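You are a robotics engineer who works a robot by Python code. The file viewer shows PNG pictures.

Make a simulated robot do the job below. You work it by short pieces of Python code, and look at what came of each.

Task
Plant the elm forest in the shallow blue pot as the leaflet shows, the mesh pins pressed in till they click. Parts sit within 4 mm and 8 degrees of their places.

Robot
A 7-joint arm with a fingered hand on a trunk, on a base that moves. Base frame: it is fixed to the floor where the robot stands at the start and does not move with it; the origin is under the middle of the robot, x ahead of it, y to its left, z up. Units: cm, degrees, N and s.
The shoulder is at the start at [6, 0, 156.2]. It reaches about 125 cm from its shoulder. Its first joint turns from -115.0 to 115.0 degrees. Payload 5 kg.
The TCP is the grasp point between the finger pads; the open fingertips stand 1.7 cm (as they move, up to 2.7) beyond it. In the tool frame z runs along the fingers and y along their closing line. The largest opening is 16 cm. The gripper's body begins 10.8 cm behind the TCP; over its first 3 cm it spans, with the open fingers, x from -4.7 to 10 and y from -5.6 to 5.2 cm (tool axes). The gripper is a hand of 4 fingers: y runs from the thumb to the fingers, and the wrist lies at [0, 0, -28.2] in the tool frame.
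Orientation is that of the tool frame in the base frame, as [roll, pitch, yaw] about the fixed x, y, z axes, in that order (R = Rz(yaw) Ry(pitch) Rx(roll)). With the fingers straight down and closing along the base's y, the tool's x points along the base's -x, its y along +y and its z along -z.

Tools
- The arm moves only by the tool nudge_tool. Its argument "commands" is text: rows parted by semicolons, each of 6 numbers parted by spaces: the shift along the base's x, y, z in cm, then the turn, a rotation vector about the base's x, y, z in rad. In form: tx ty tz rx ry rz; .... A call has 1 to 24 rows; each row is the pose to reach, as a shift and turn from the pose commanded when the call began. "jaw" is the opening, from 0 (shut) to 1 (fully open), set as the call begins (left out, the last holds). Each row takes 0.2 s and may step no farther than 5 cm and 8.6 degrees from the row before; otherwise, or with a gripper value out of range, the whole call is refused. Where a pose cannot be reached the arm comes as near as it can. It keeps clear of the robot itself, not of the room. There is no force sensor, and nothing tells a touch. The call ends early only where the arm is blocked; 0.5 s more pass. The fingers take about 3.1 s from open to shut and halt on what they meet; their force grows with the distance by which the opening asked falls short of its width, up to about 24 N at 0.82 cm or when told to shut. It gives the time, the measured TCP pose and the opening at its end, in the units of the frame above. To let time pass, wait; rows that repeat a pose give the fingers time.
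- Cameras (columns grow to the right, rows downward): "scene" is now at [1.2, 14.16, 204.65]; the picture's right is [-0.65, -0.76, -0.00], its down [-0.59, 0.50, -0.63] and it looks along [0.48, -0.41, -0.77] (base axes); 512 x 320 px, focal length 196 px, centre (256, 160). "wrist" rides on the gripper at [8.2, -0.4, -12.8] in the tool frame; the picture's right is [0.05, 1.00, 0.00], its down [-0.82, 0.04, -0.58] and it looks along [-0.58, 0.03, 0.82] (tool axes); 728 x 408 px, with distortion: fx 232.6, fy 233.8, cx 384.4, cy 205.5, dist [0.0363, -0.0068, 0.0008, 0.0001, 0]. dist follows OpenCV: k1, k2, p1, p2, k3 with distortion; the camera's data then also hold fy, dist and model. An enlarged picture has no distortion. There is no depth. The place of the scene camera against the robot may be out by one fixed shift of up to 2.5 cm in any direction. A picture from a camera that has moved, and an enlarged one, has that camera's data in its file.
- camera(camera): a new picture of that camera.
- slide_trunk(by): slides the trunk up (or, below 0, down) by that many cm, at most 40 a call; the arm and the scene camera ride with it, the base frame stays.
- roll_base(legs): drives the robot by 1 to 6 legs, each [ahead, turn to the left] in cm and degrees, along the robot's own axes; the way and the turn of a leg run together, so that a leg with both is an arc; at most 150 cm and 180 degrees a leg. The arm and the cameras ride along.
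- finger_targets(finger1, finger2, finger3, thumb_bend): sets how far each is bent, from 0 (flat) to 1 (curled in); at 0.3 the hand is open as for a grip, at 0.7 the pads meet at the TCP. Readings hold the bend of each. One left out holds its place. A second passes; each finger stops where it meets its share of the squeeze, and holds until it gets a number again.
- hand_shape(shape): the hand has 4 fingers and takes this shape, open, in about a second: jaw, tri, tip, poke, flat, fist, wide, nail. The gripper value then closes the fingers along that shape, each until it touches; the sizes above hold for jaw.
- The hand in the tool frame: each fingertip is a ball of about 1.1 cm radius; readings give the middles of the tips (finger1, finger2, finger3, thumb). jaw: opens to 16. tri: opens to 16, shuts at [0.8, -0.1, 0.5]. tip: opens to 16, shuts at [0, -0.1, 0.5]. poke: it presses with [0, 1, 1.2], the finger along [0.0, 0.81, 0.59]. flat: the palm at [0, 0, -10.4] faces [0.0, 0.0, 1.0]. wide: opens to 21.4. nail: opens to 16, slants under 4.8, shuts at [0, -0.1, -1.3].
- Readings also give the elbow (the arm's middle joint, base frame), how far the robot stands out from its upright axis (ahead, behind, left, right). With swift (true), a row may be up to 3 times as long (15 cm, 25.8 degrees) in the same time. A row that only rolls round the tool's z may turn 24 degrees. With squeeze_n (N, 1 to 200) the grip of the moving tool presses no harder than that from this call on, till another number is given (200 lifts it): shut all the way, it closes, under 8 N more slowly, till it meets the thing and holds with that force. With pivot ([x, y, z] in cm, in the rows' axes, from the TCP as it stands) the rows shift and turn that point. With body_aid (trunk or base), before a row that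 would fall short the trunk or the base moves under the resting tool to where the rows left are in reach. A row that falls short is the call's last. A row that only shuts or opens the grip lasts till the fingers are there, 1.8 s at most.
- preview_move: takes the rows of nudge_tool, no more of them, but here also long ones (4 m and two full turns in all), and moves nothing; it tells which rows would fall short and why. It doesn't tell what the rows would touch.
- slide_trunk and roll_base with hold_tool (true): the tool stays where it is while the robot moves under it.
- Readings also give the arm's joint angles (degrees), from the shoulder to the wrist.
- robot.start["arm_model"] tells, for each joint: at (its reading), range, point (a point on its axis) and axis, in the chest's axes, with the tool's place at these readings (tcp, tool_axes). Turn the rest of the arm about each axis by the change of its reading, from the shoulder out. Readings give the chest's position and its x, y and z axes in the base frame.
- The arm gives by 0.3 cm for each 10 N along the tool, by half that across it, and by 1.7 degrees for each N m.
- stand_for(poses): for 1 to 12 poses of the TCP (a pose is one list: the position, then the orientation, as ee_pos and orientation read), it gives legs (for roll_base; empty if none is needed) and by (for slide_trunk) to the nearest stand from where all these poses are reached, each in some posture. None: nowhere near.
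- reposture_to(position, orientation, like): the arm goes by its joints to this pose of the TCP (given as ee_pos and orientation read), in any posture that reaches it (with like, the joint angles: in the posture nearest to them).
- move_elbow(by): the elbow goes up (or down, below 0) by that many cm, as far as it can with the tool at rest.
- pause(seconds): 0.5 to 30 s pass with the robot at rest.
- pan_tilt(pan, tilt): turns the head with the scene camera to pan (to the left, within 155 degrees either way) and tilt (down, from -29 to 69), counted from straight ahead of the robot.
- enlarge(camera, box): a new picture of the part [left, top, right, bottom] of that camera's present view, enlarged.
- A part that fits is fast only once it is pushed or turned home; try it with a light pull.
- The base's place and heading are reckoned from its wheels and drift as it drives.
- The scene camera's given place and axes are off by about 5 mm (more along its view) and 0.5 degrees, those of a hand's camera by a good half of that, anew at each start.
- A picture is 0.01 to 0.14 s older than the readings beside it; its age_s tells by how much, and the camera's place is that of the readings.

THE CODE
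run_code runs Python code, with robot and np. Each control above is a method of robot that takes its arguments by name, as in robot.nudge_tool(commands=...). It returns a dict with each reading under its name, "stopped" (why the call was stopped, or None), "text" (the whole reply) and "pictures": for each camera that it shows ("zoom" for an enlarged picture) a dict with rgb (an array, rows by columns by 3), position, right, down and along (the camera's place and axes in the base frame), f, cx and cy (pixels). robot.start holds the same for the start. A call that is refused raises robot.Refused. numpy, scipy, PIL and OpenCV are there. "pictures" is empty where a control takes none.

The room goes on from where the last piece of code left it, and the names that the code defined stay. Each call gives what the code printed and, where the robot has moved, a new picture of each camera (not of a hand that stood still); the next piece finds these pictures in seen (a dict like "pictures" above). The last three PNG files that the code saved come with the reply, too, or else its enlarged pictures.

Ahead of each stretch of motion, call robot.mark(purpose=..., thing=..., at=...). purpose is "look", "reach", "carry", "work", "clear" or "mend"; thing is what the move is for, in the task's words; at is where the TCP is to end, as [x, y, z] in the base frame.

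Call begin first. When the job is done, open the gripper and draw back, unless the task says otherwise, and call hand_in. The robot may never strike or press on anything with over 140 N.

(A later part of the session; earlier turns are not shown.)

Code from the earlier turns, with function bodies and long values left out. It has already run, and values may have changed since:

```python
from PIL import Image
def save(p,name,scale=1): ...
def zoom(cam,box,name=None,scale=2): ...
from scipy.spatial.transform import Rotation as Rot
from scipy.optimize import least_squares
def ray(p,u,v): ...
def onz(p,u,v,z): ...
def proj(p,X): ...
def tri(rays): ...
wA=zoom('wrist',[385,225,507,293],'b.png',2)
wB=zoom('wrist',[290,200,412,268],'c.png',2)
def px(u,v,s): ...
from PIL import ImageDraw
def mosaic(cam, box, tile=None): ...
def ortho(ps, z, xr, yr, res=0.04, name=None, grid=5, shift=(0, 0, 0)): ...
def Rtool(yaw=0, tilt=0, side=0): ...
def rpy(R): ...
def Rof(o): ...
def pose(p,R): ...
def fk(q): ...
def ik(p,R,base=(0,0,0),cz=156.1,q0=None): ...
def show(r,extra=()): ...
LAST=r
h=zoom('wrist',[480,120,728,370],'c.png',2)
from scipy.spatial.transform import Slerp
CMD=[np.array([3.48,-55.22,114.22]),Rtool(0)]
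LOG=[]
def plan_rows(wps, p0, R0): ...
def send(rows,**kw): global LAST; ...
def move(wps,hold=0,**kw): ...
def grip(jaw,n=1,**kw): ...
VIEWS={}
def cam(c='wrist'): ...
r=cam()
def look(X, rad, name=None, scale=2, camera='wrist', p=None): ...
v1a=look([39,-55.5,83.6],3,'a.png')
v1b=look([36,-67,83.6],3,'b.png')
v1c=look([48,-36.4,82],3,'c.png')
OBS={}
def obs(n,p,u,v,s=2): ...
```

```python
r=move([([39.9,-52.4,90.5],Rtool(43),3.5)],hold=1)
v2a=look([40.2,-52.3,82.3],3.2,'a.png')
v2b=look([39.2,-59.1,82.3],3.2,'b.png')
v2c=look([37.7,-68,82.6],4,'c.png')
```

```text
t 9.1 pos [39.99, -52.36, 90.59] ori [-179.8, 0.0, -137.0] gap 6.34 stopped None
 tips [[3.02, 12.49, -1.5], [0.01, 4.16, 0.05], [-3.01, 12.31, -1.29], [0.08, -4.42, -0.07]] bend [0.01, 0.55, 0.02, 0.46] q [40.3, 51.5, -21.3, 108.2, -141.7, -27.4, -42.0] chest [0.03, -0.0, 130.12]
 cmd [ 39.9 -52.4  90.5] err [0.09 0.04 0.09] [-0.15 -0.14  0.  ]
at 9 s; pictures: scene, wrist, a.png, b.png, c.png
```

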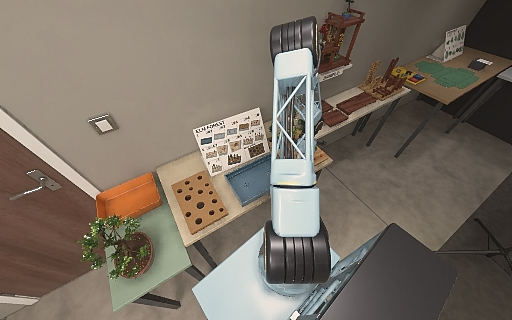

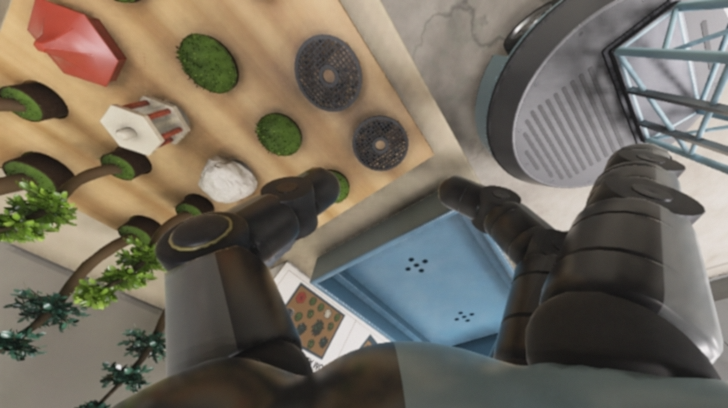

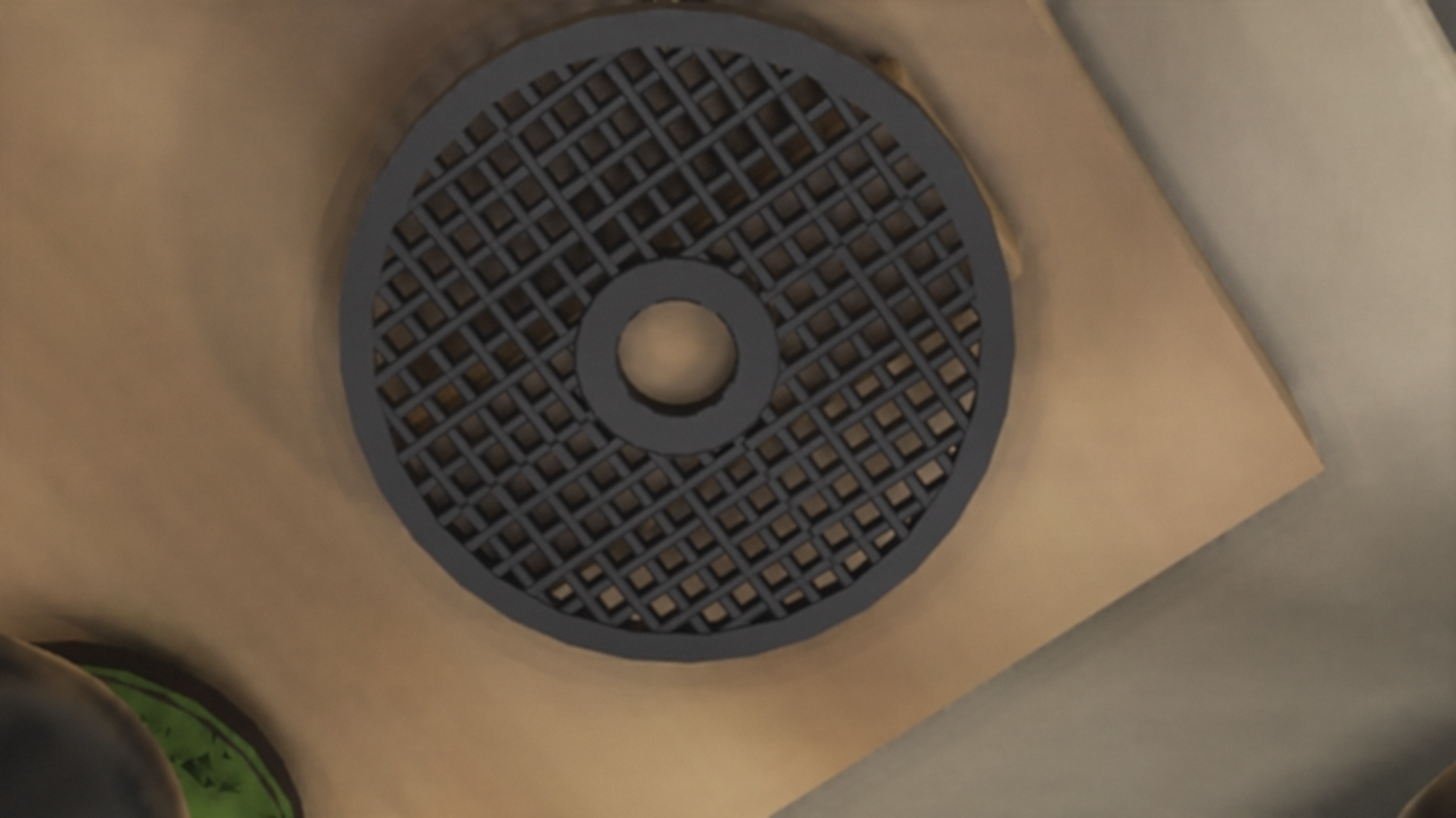

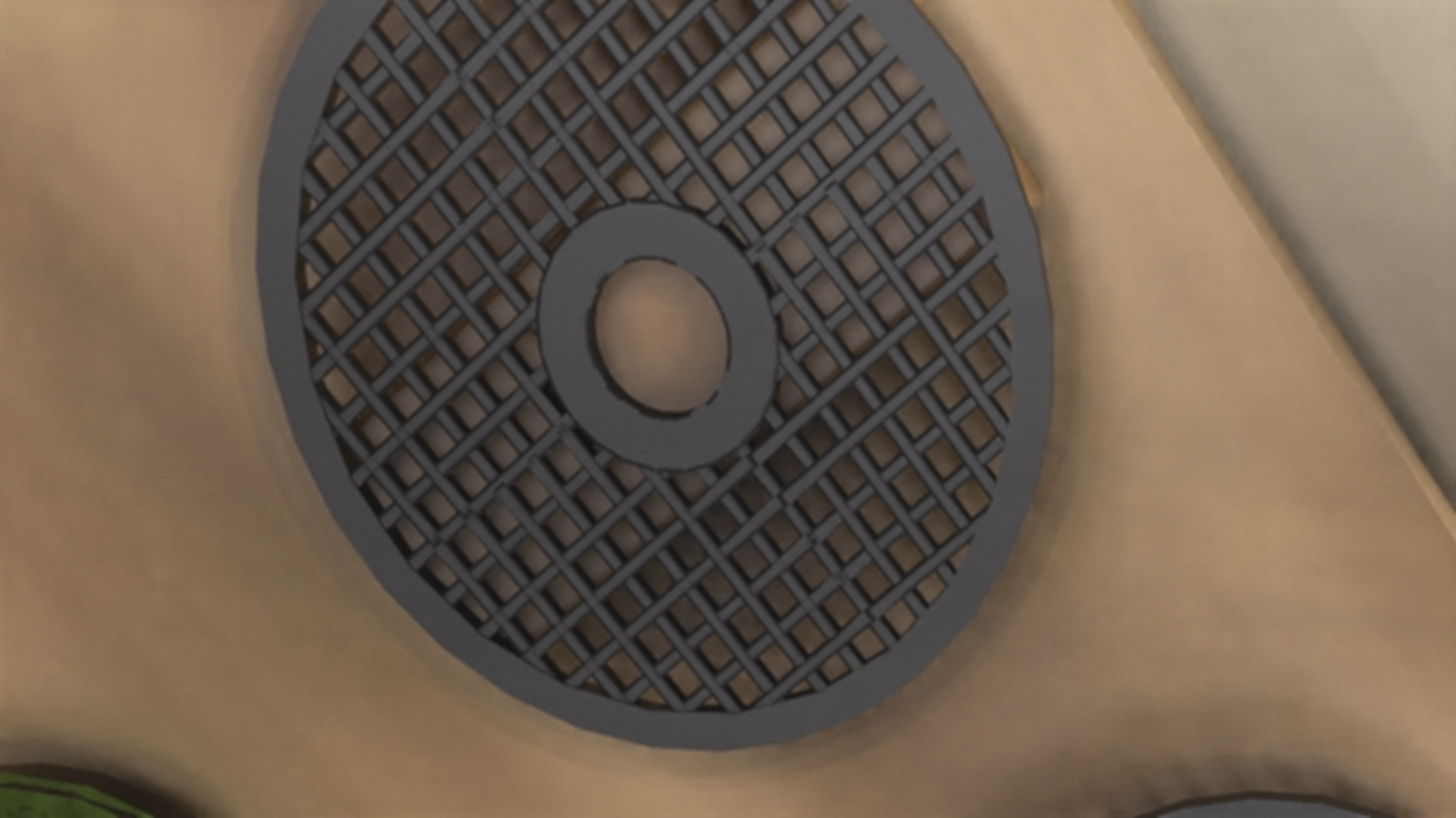

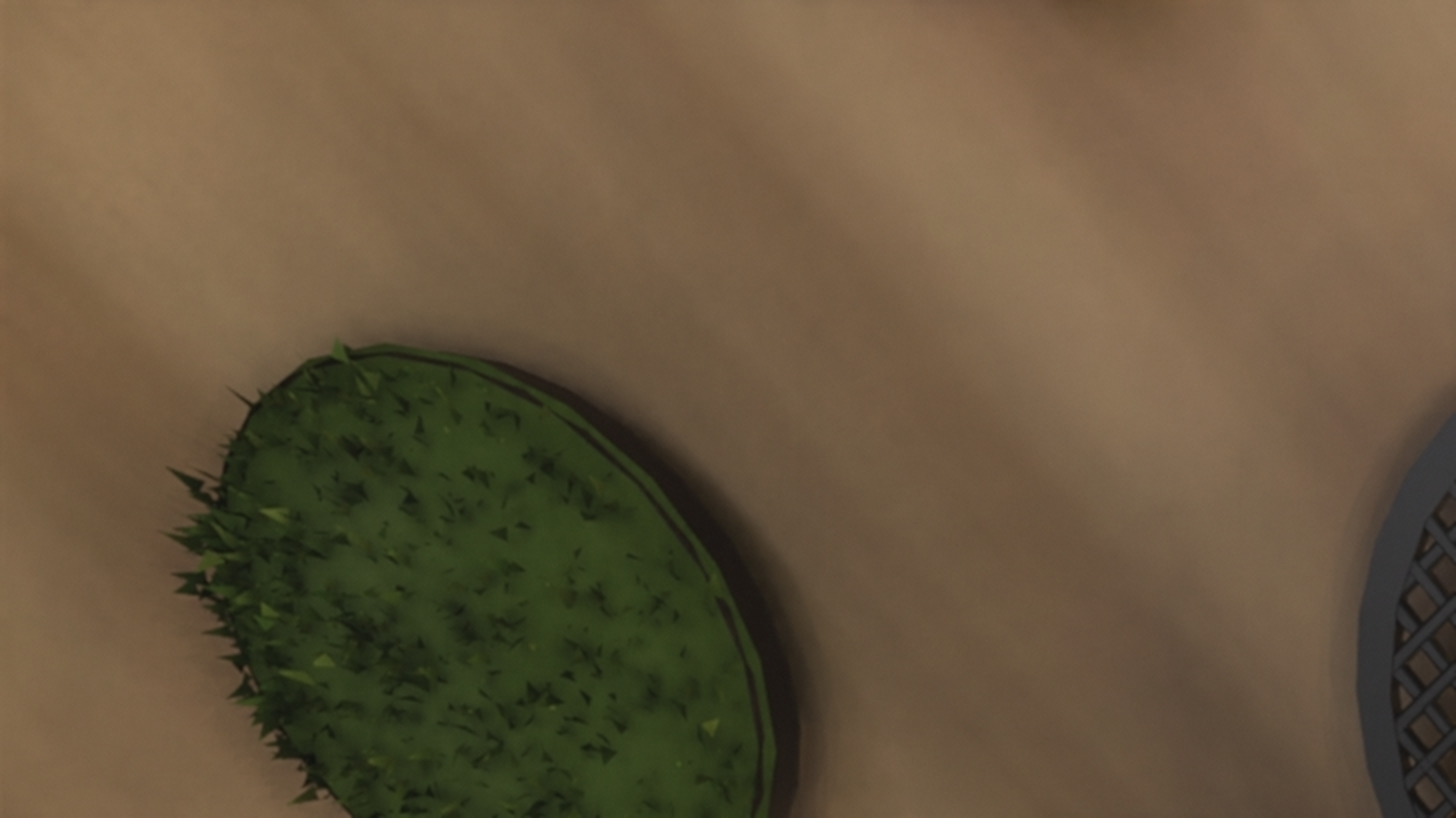

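```python
obs('mesh1',v2a,677.5,356);obs('mesh2',v2b,658,335);obs('trayNL',v2a,1325,467)
v2d=look([50.5,-28,80.6],6,'a.png')
v2e=zoom('wrist',[270,150,391,218],'b.png')
v2f=zoom('wrist',[410,160,531,228],'c.png')
V2=mosaic('wrist',[0,0,520,400])
ims=Image.open('a.png');ims.save('a.png');Image.open('b.png').save('b.png');Image.open('c.png').save('c.png')
```

```text
at 9 s; pictures: a.png, b.png, c.png
```

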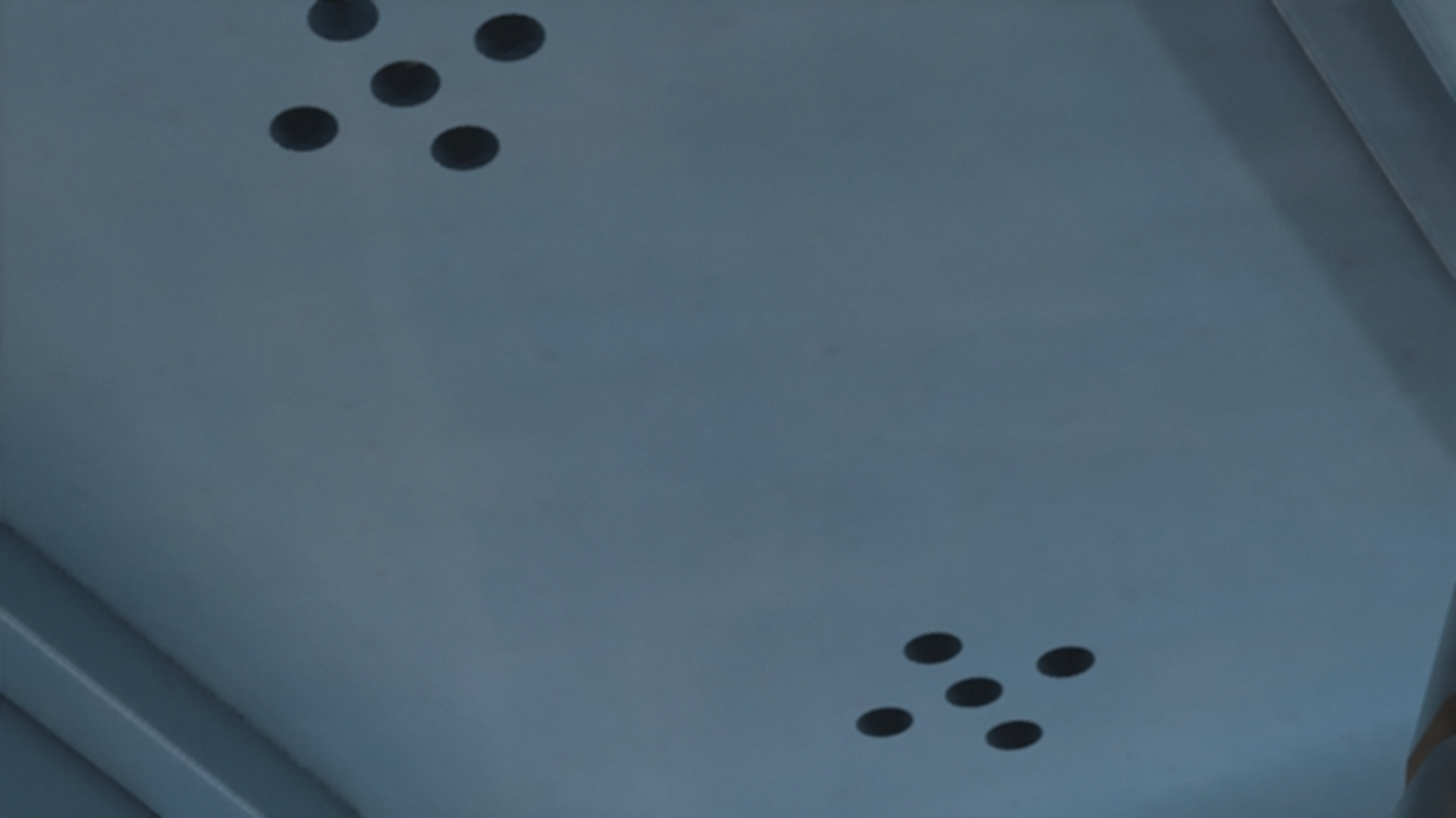

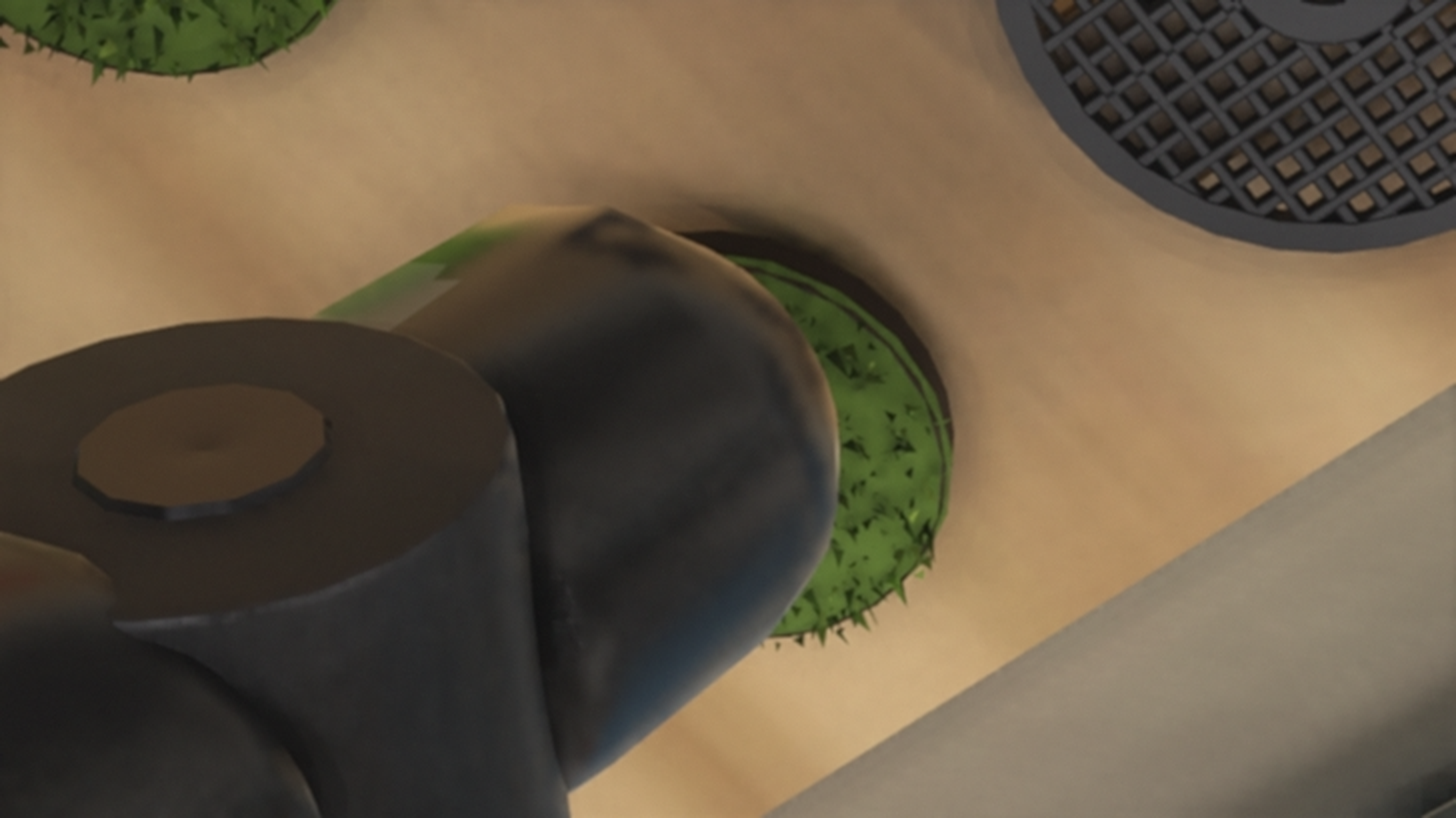

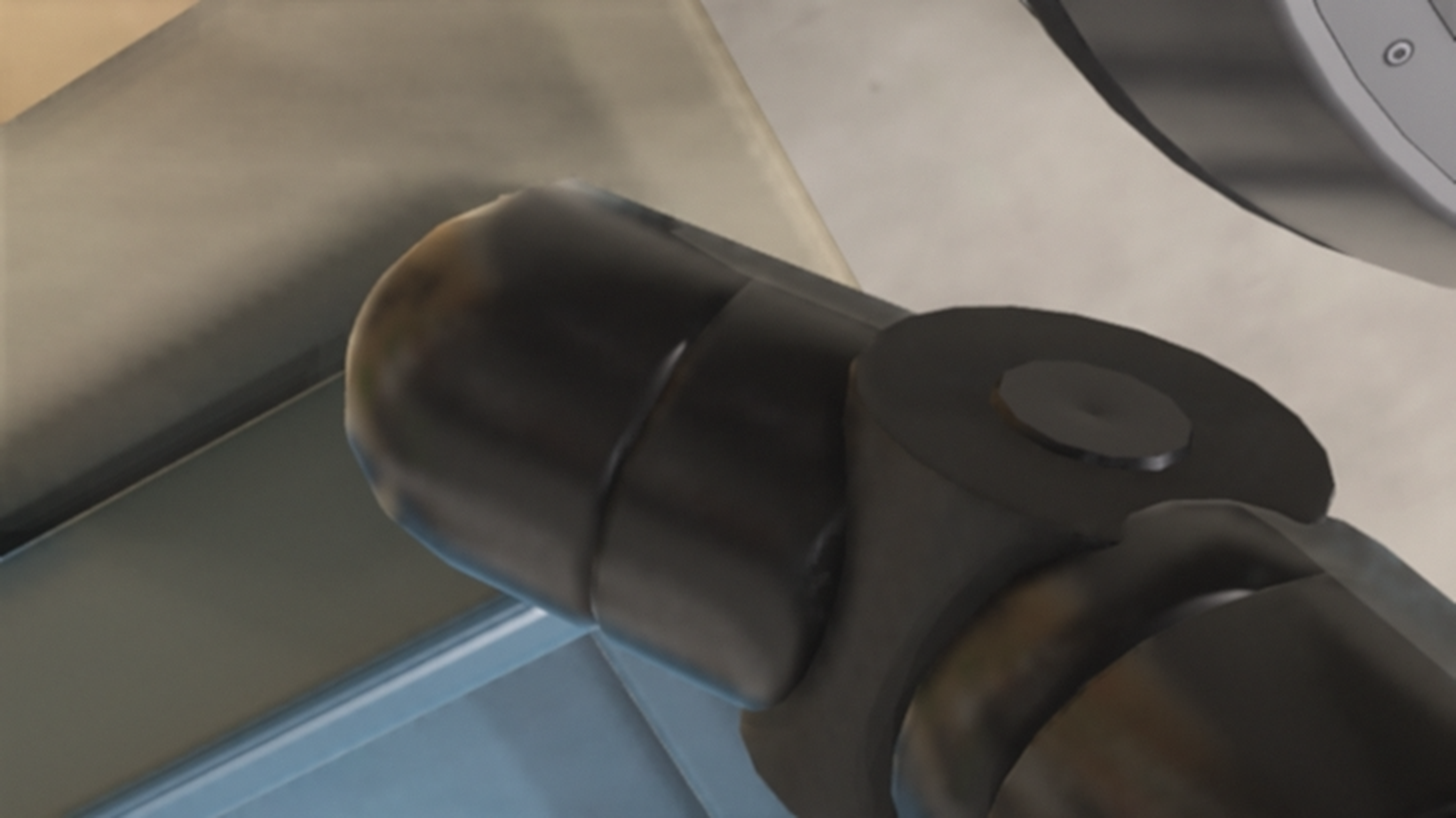

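```python
obs('holeR',v2d,405.5,83);obs('holeL',v2d,974,692)
DEL=np.zeros(6) # wrist camera: shift (cm) and turn (deg) in camera axes
def camR(p):
    M=np.stack([p['right'],p['down'],p['along']],1);U,_,Vt=np.linalg.svd(M);return U@Vt
def fix(p,d=None,e=None):
    if d is None: d=DEL
    R=camR(p);q=dict(p);pos=np.array(p['position'])+R@d[:3];R=R@Rot.from_rotvec(np.radians(d[3:])).as_matrix()
    if e is not None:
        pos=pos+e[:3];R=Rot.from_rotvec(np.radians(e[3:])).as_matrix()@R
    q['position']=pos;q['right'],q['down'],q['along']=R.T;return q
SAMEZ=[['mesh1','mesh2'],['pin1','pin2'],['holeR','holeL'],['trayNL','trayNR']]
TIPOBS=[] # (picture, tool pos, tool R, centre in tool, radius index, outline px list)
def BA(verbose=True):
    global DEL,PTS,RAD
    names=[n for n,o in OBS.items() if len(o)>1]
    keys=sorted({tuple(np.round(a[0]['position'],2)) for n in names for a in OBS[n]})
    X0=np.array([tri([ray(fix(a[0]),*a[1:]) for a in OBS[n]])[0] for n in names])
    def f(x):
        d=x[:6];rad=x[6:8];E=x[8:8+6*len(keys)].reshape(-1,6);X=x[8+6*len(keys):].reshape(-1,3)
        res=list(d[:3]/0.3)+list(d[3:]/0.3)+list((E[:,:3]/0.03).ravel())+list((E[:,3:]/0.04).ravel())+[(rad[0]-1.07)/0.05,(rad[1]-1.18)/0.05]
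        for n,Xn in zip(names,X):
            for p,u,v in OBS[n]:
                q=fix(p,d,E[keys.index(tuple(np.round(p['position'],2)))])
                res+=list((proj(q,Xn)-[u,v])/p['f']/0.0006)
        for g in SAMEZ:
            g=[n for n in g if n in names]
            for n in g[1:]: res.append((X[names.index(n)][2]-X[names.index(g[0])][2])/0.015)
        for p,tp,tR,c,ri,pts in TIPOBS:
            C=tp+tR@c;q=fix(p,d)
            for u,v in pts:
                o,dd=ray(q,u,v);res.append((np.linalg.norm(np.cross(C-o,dd))-rad[ri])/0.08)
        return np.array(res)
    s=least_squares(f,np.r_[DEL,1.07,1.18,np.zeros(6*len(keys)),X0.ravel()])
    DEL=s.x[:6];RAD=s.x[6:8];X=s.x[8+6*len(keys):].reshape(-1,3);PTS=dict(zip(names,X))
    sd=np.sqrt(np.diag(np.linalg.inv(s.jac.T@s.jac)))
    if verbose:
        print('cost',round(2*s.cost,1),'dof',len(s.fun)-len(s.x),'DEL',DEL.round(3),'sd',sd[:6].round(3),'rad',RAD.round(3))
        print('view errs',np.abs(s.x[8:8+6*len(keys)].reshape(-1,6)).max(0).round(3))
        for n,x_,d_ in zip(names,X,sd[8+6*len(keys):].reshape(-1,3)): print(' ',n,x_.round(2),d_.round(2))
BA()
def draw(p,name,curves=(),pts=(),scale=2,raw=False):
    q=p if raw else fix(p)
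    im=Image.fromarray(p['rgb']).resize((p['rgb'].shape[1]*scale,p['rgb'].shape[0]*scale),Image.LANCZOS);d=ImageDraw.Draw(im)
    cols=[(255,255,0),(0,255,255),(255,0,255),(0,255,0),(255,128,0),(255,255,255)]
    for i,c in enumerate(curves):
        uv=(proj(q,c)+0.5)*scale-0.5;d.line([tuple(a) for a in uv],fill=cols[i%6],width=1)
    for X in pts:
        u,v=(proj(q,X)+0.5)*scale-0.5;d.line([(u-8,v),(u+8,v)],fill=(255,0,0));d.line([(u,v-8),(u,v+8)],fill=(255,0,0))
    im.save(name)
def circ(c,r,n=(0,0,1)):
    n=np.array(n,float);n/=np.linalg.norm(n);a=np.cross(n,[0.3,0.9,0.1]);a/=np.linalg.norm(a);b=np.cross(n,a)
    t=np.linspace(0,2*np.pi,73);return np.array(c)+r*(np.outer(np.cos(t),a)+np.outer(np.sin(t),b))
def ball(p,c,r):
    o=fix(p)['position'];v=np.array(c)-o;D=np.linalg.norm(v);return circ(np.array(c)-v*r*r/D/D,r*np.sqrt(1-r*r/D/D),v)
def tipsW(r): return np.array(r['ee_pos'])+np.array(r['fingertips'])@Rof(r['orientation']).T
T=tipsW(LAST)
draw(v2e,'a.png',[ball(v2e,T[3],1.18)],[T[3]]);draw(v2f,'b.png',[ball(v2f,T[1],1.07)],[T[1]])
```

```text
cost 9.6 dof 21 DEL [-0.261  0.381  0.265 -0.187 -0.225  0.256] sd [0.142 0.203 0.258 0.114 0.124 0.162] rad [1.07 1.18]
view errs [0.004 0.008 0.004 0.009 0.006 0.019]
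  mesh1 [ 40.73 -52.77  82.56] [0.13 0.13 0.32]
  mesh2 [ 39.71 -59.49  82.56] [0.13 0.13 0.32]
  pin2 [ 37.88 -71.29  82.62] [0.16 0.15 0.33]
  pin1 [ 38.67 -65.86  82.62] [0.15 0.14 0.33]
  holeR [ 49.88 -36.36  81.14] [0.12 0.13 0.32]
  holeL [ 52.41 -20.51  81.13] [0.14 0.13 0.32]
  trayNL [ 37.85 -48.12  81.55] [0.12 0.12 0.31]
  trayNR [ 33.94 -74.79  81.55] [0.16 0.16 0.31]
  tabNL [ 37.8  -48.15  80.18] [0.13 0.12 0.33]
at 9 s; pictures: a.png, b.png
```

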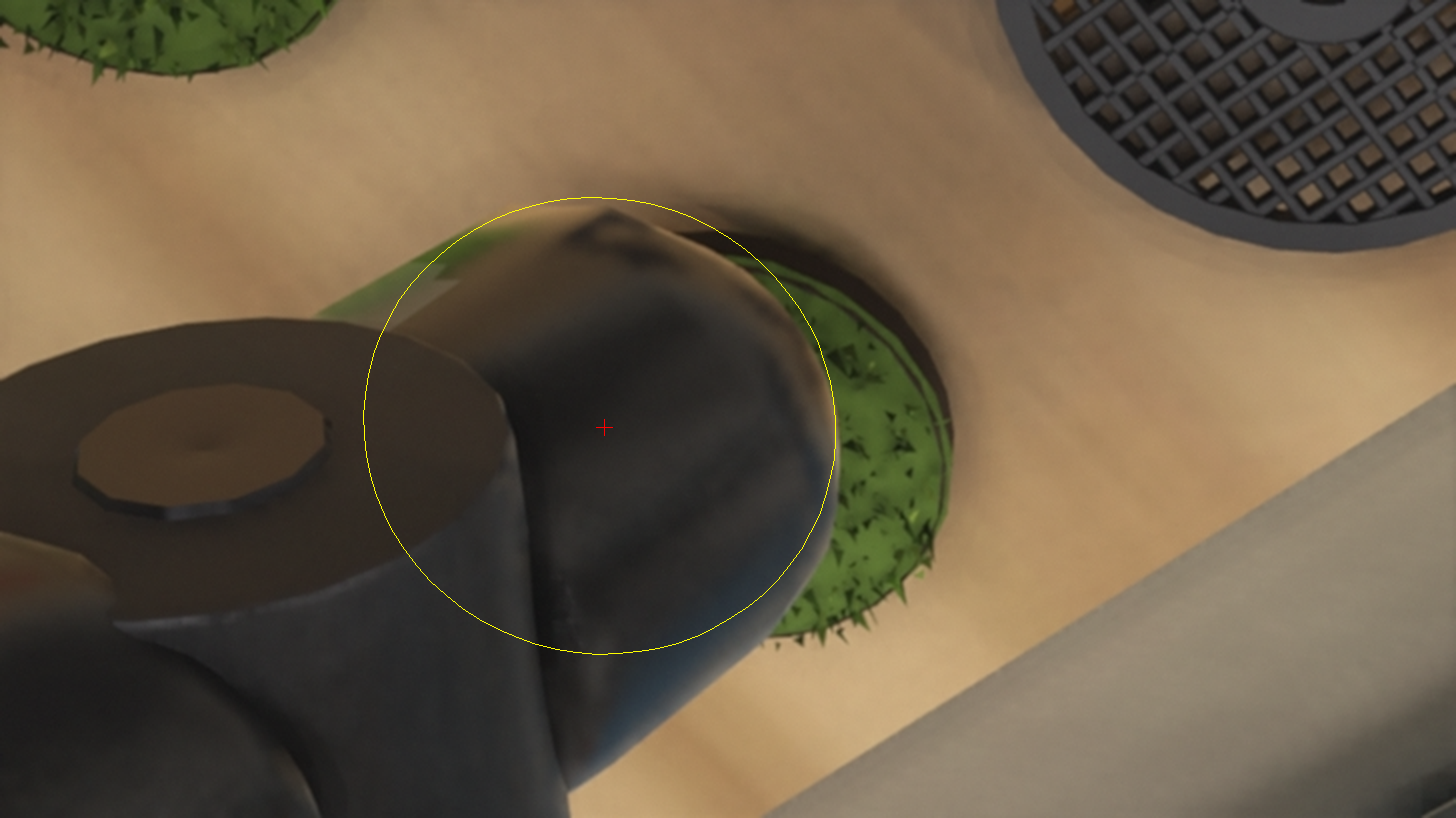

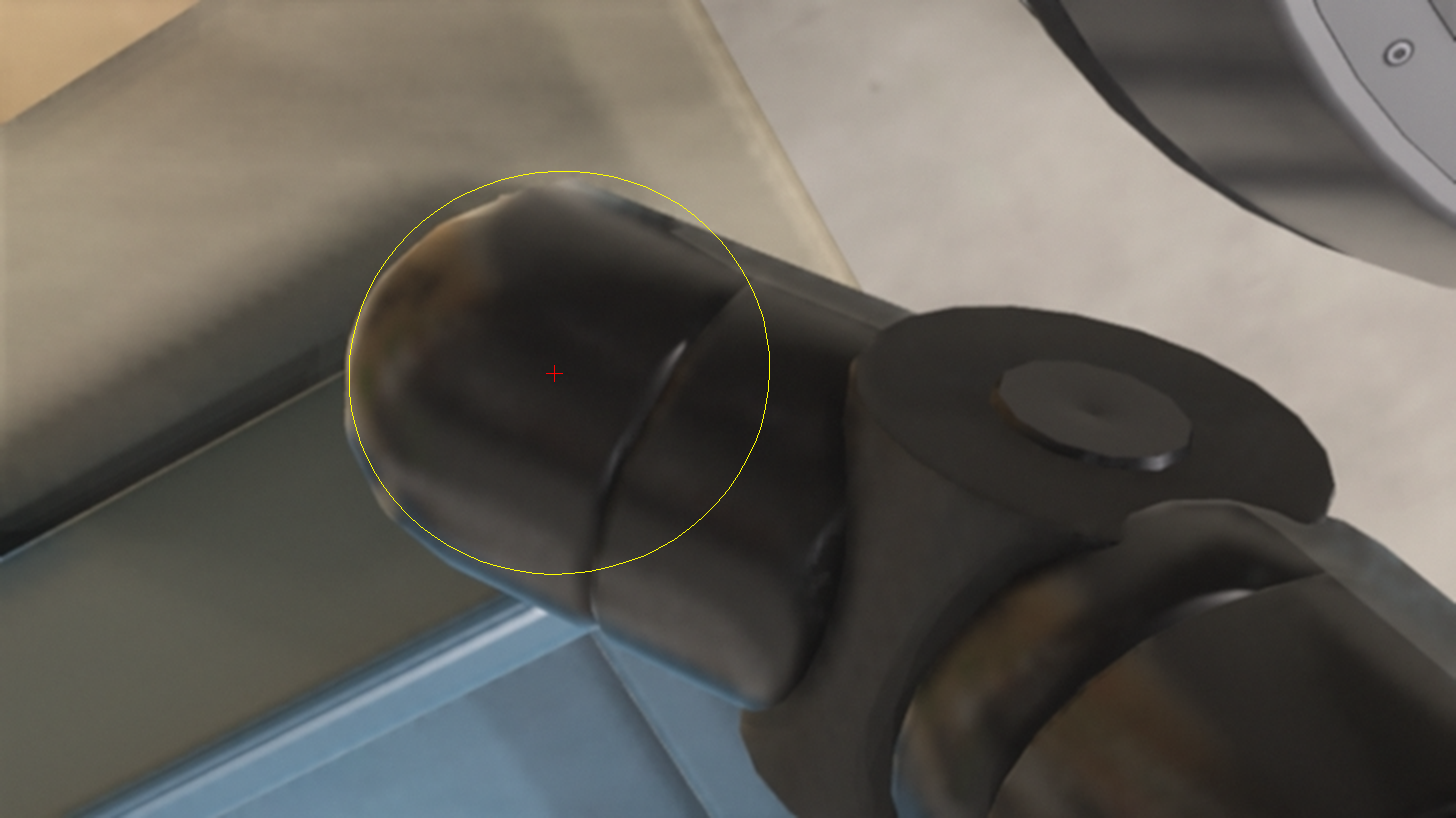

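```python
def tipobs(p,r,i,pts,s=2,c=None):
    TIPOBS.append((p,np.array(r['ee_pos']),Rof(r['orientation']),np.array(r['fingertips'][i] if c is None else c),1 if i==3 else 0,[px(u,v,s) for u,v in pts]))
tipobs(v2e,LAST,3,[(610,208),(680,235),(745,268),(795,322),(828,385),(838,460),(828,550),(790,610)],c=[0.02,-4.42,-0.07])
tipobs(v2f,LAST,1,[(560,185),(450,220),(385,275),(350,345),(346,410),(385,510)])
r0={'ee_pos':[3.5,-55.27,114.23],'orientation':[-180,-0.1,180],'fingertips':[[0,0,0],[0.0,9.03,0.63],[0,0,0],[0,-9.28,0.4]]}
tipobs(h,r0,1,[(629,225),(640,200),(662,187),(690,179),(635,257)])
BA()
for n,c in [('mesh1',(1016,340)),('mesh1',(340,340))]:
    print(np.linalg.norm(onz(fix(v2a),*px(*c,2),PTS['mesh1'][2])-PTS['mesh1']))
c=PTS['mesh1']
draw(v1a,'a.png',[circ(c,2.5),circ(c-[0,0,.2],2.5),circ(c,.45),circ(c-[0,0,.2],.45)])
c=PTS['pin1']
draw(wB,'b.png',[circ(c,.75),circ(c-[0,0,1.0],.75)],scale=2)
```

```text
cost 11.8 dof 40 DEL [-0.241  0.288  0.294 -0.197 -0.269  0.256] sd [0.051 0.043 0.118 0.095 0.093 0.142] rad [1.075 1.215]
view errs [0.002 0.014 0.005 0.014 0.007 0.023]
  mesh1 [ 40.68 -52.8   82.49] [0.06 0.07 0.15]
  mesh2 [ 39.66 -59.53  82.49] [0.07 0.06 0.15]
  pin2 [ 37.83 -71.32  82.55] [0.1  0.08 0.16]
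  pin1 [ 38.62 -65.89  82.55] [0.09 0.07 0.16]
  holeR [ 49.84 -36.4   81.06] [0.08 0.08 0.14]
  holeL [ 52.38 -20.55  81.06] [0.1  0.11 0.14]
  trayNL [ 37.8  -48.15  81.47] [0.06 0.07 0.13]
  trayNR [ 33.89 -74.83  81.47] [0.1  0.09 0.13]
  tabNL [ 37.76 -48.18  80.1 ] [0.09 0.07 0.17]
2.582827878959036
2.604003829318431
at 9 s; pictures: a.png, b.png
```

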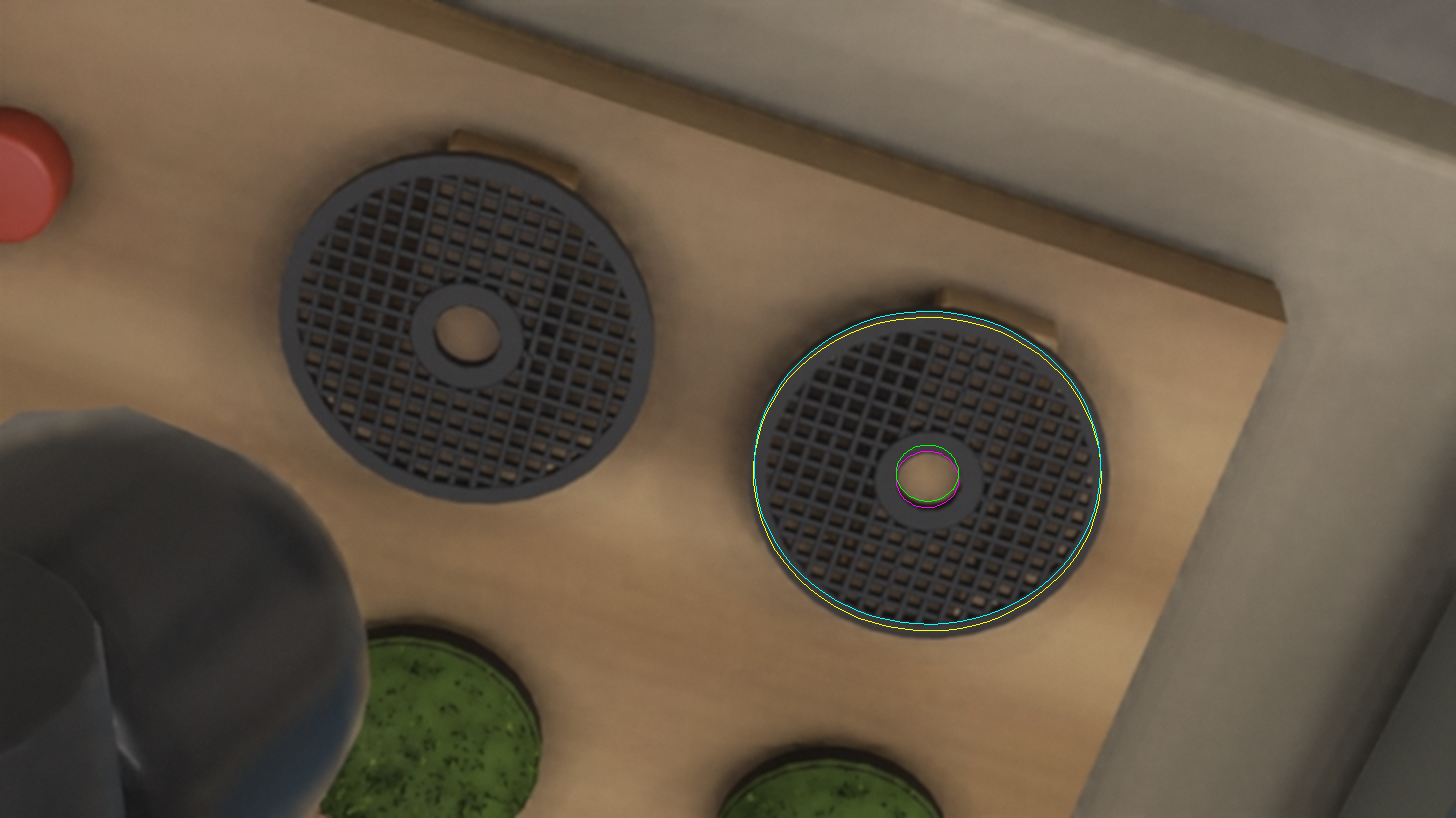

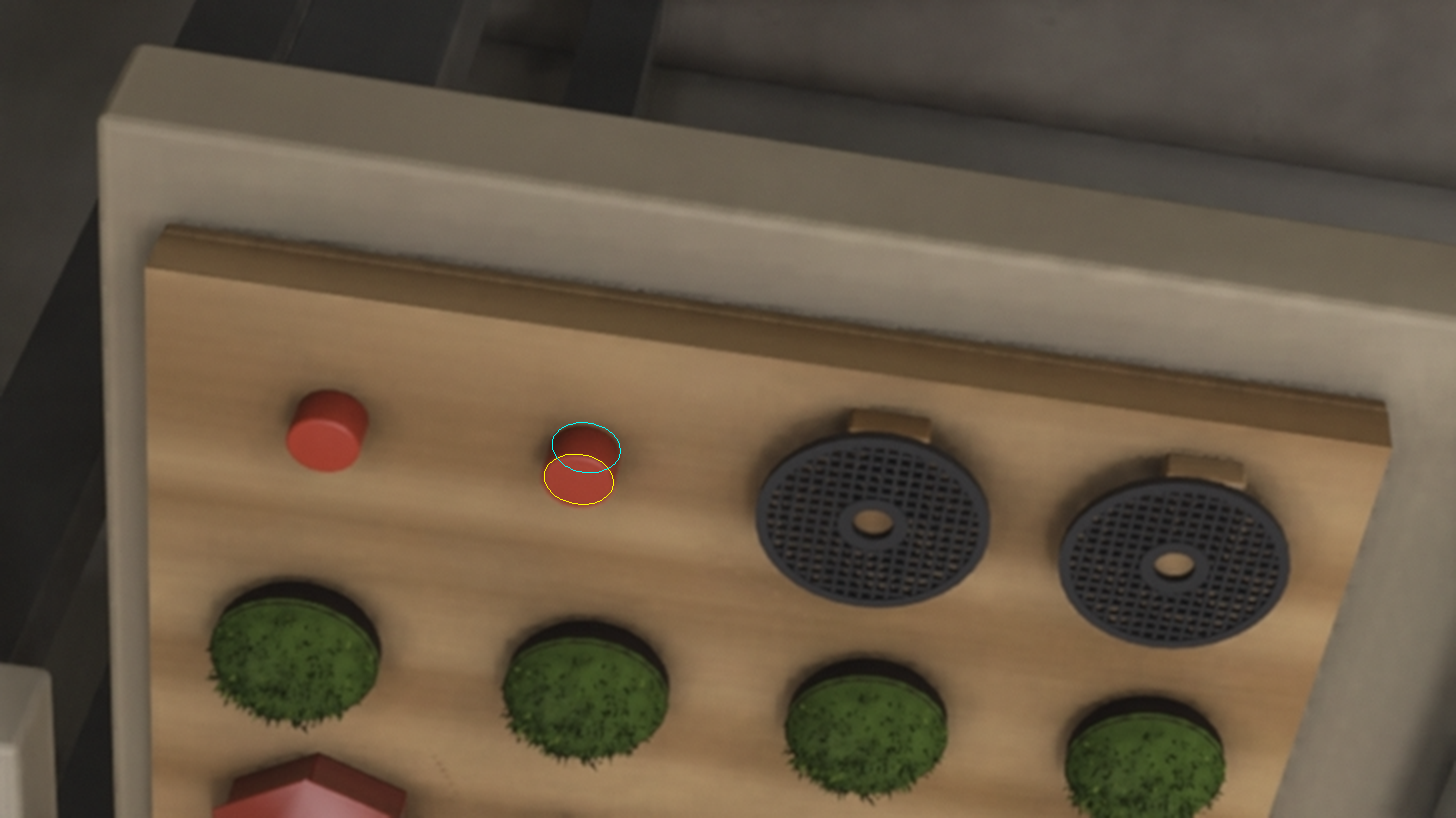

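```python
obs('potNRtop',wA,497,262)
print('pot corner', [onz(fix(wA),*px(497,262,2),z).round(2) for z in (84.2,84.5)], onz(fix(wA),*px(470,127,2),80.15).round(2))
Rm=Rtool(44)
tgt=PTS['mesh1']+0.07*Rm[:,1];tgt[2]=82.55
cor=onz(fix(wA),*px(497,262,2),84.4)
print('corner in tool',(Rm.T@(cor-tgt)).round(2))
r=move([(tgt+[0,0,2.5],Rm,2.5),(tgt,Rm,0.9)],jaw=5.9/16,squeeze_n=6)
g1=look(PTS['mesh1'],4.2,'a.png')
T=tipsW(LAST);print(T.round(2))
c=PTS['mesh1'];draw(g1,'a.png',[circ(c,2.6),ball(g1,T[3],1.2),ball(g1,T[1],1.07)],[c])
```

```text
pot corner [array([ 38.25, -43.24,  84.2 ]), array([ 37.95, -43.33,  84.5 ])] [ 38.09 -43.28  80.15]
corner in tool [-4.71  8.59 -1.85]
t 10.5 pos [40.7, -52.83, 82.46] ori [-180.0, 0.0, -136.0] gap 5.86 stopped None
 tips [[3.02, 12.49, -1.5], [-0.01, 3.97, -0.29], [-2.95, 11.75, -0.86], [0.0, -4.13, -0.54]] bend [0.01, 0.57, 0.07, 0.43] q [43.4, 59.5, -16.8, 104.0, -139.3, -22.6, -44.5] chest [0.06, -0.06, 130.27]
 cmd [ 40.63 -52.75  82.55] err [ 0.07 -0.08 -0.09] [-0. -0. -0.]
[[ 29.85 -45.94  83.96]
 [ 37.95 -49.97  82.75]
 [ 34.66 -42.33  83.32]
 [ 43.57 -55.8   83.  ]]
at 10 s; pictures: scene, wrist, a.png
```

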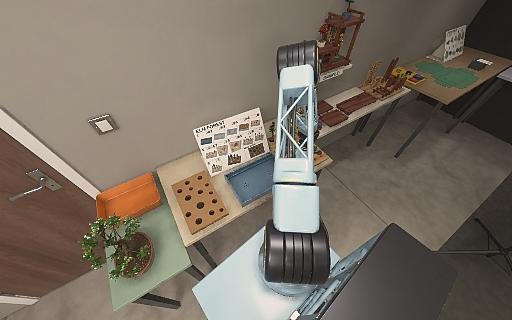

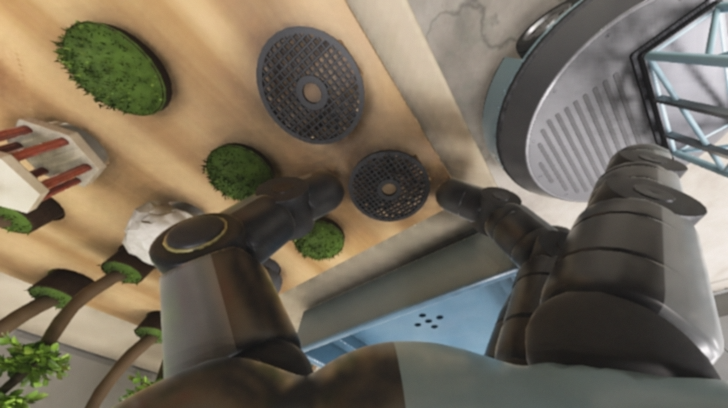

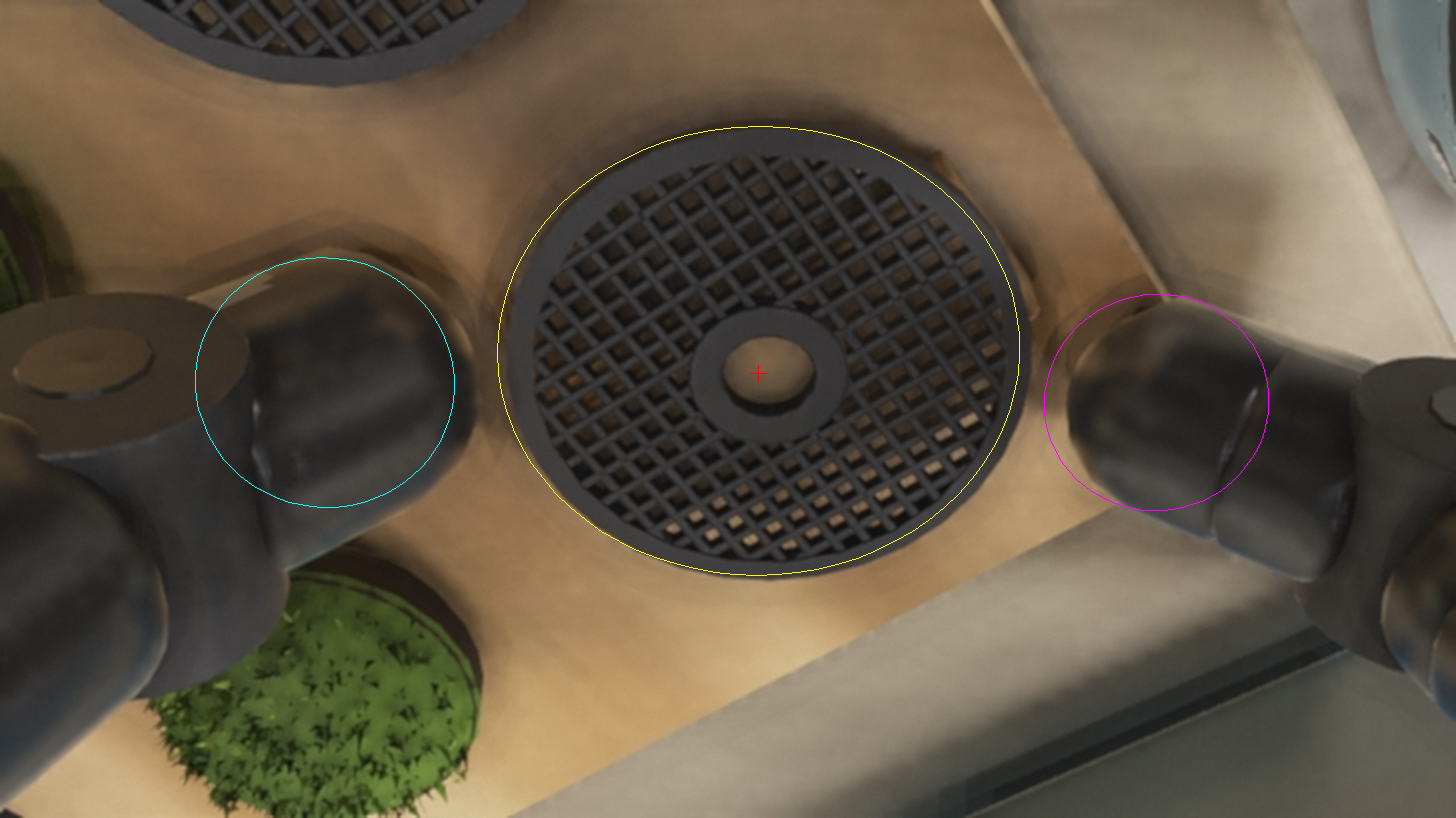

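```python
p0=CMD[0].copy()
r=send([(p0-[0,0,d],Rm) for d in (0.2,0.35,0.45,0.45,0.45)],jaw=0,squeeze_n=6)
def chk(c,rads,name='a.png',view=4.2):
    g=look(c,view);T=tipsW(LAST)
    draw(g,name,[circ(c,r) for r in rads]+[ball(g,T[3],1.2),ball(g,T[1],1.07)],[c]);return g
g2=chk(PTS['mesh1'],[2.6]);print(tipsW(LAST).round(2))
```

```text
t 12.0 pos [40.51, -52.68, 82.33] ori [-179.9, 0.1, -136.0] gap 3.88 stopped None
 tips [[3.02, 11.83, -0.97], [0.02, 2.97, -1.28], [-2.97, 11.62, -0.81], [0.04, -3.59, -1.43]] bend [0.07, 0.65, 0.09, 0.47] q [43.7, 59.8, -16.5, 104.1, -139.0, -22.1, -44.8] chest [0.07, -0.06, 130.27]
 cmd [ 40.63 -52.75  82.1 ] err [-0.12  0.07  0.23] [-0.   -0.14 -0.  ]
[[ 30.12 -46.27  83.27]
 [ 38.43 -50.56  83.6 ]
 [ 34.57 -42.26  83.12]
 [ 42.97 -55.29  83.77]]
at 12 s; pictures: scene, wrist, a.png
```

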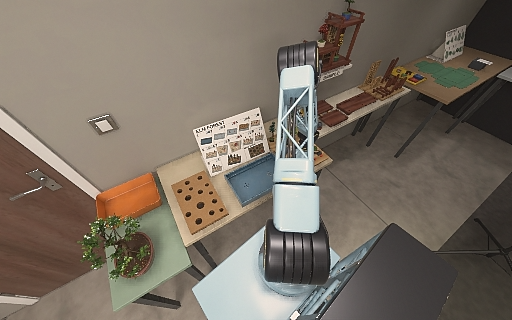

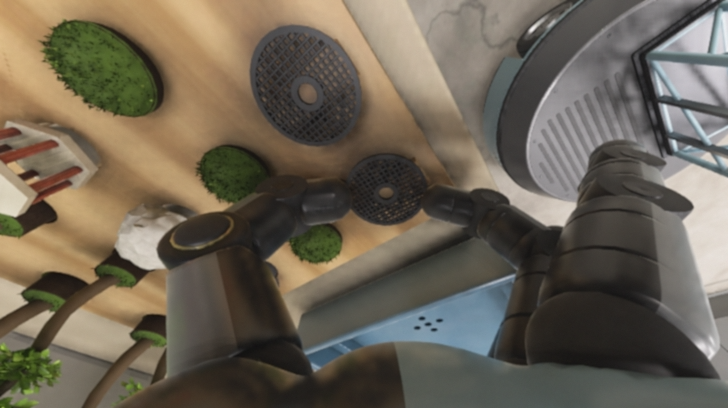

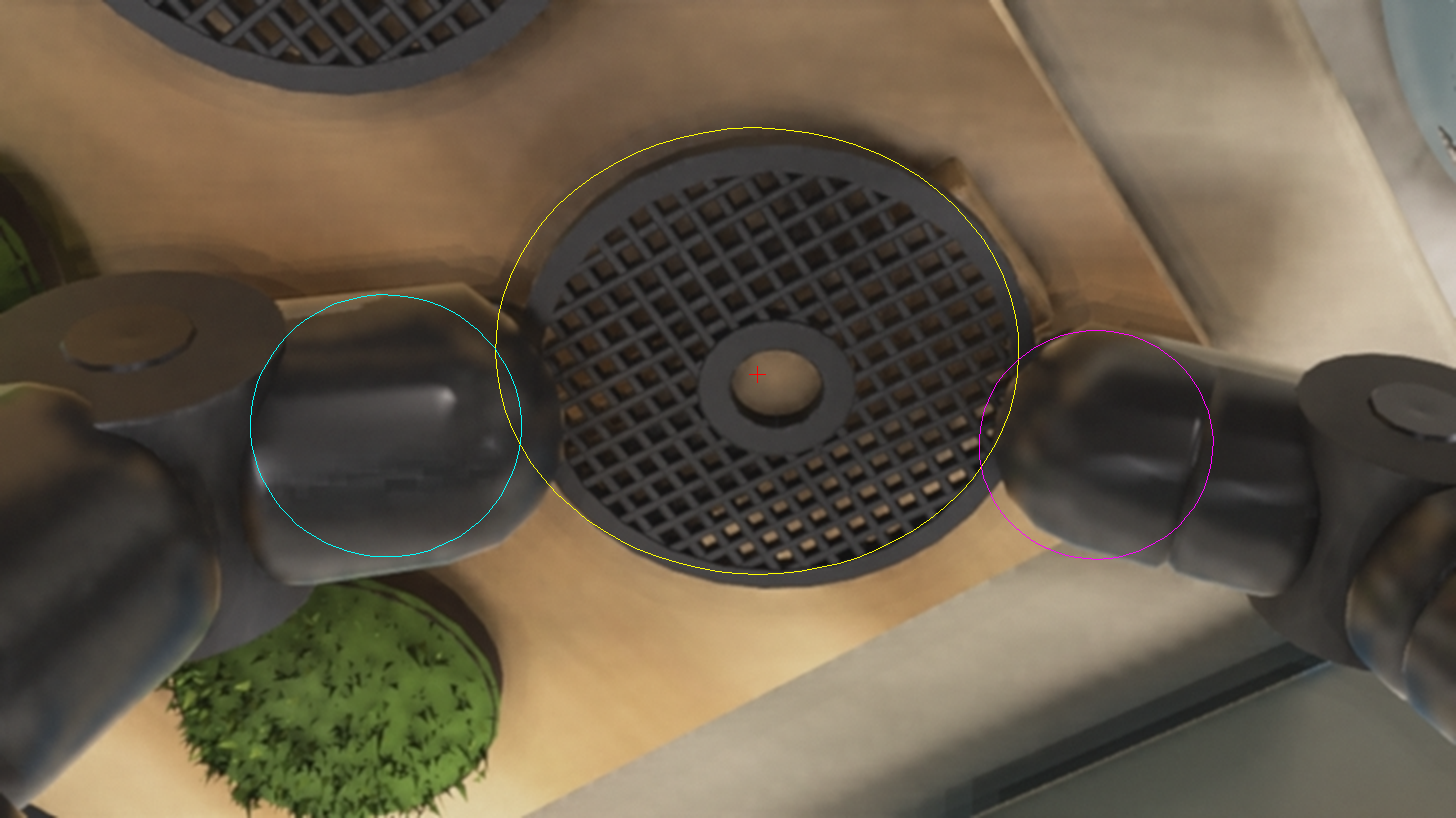

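```python
r=robot.pause(seconds=0.5);LAST=r;show(r);print(tipsW(r).round(2))
g2=chk(PTS['mesh1'],[2.6])
a=zoom('wrist',[300,160,385,230],'b.png');a=zoom('wrist',[395,165,480,235],'c.png')
```

```text
t 12.5 pos [40.51, -52.68, 82.33] ori [-179.9, 0.1, -136.2] gap 3.9 stopped None
 tips [[2.97, 10.82, -0.21], [0.02, 2.97, -1.28], [-3.02, 11.08, -0.41], [0.04, -3.59, -1.43]] bend [0.16, 0.65, 0.13, 0.47] q [43.6, 59.8, -16.6, 104.0, -139.0, -22.2, -44.7] chest [0.07, -0.06, 130.27]
[[ 30.88 -46.93  82.52]
 [ 38.44 -50.55  83.6 ]
 [ 35.02 -42.59  82.73]
 [ 42.96 -55.3   83.77]]
at 12 s; pictures: scene, wrist, a.png, b.png, c.png
```

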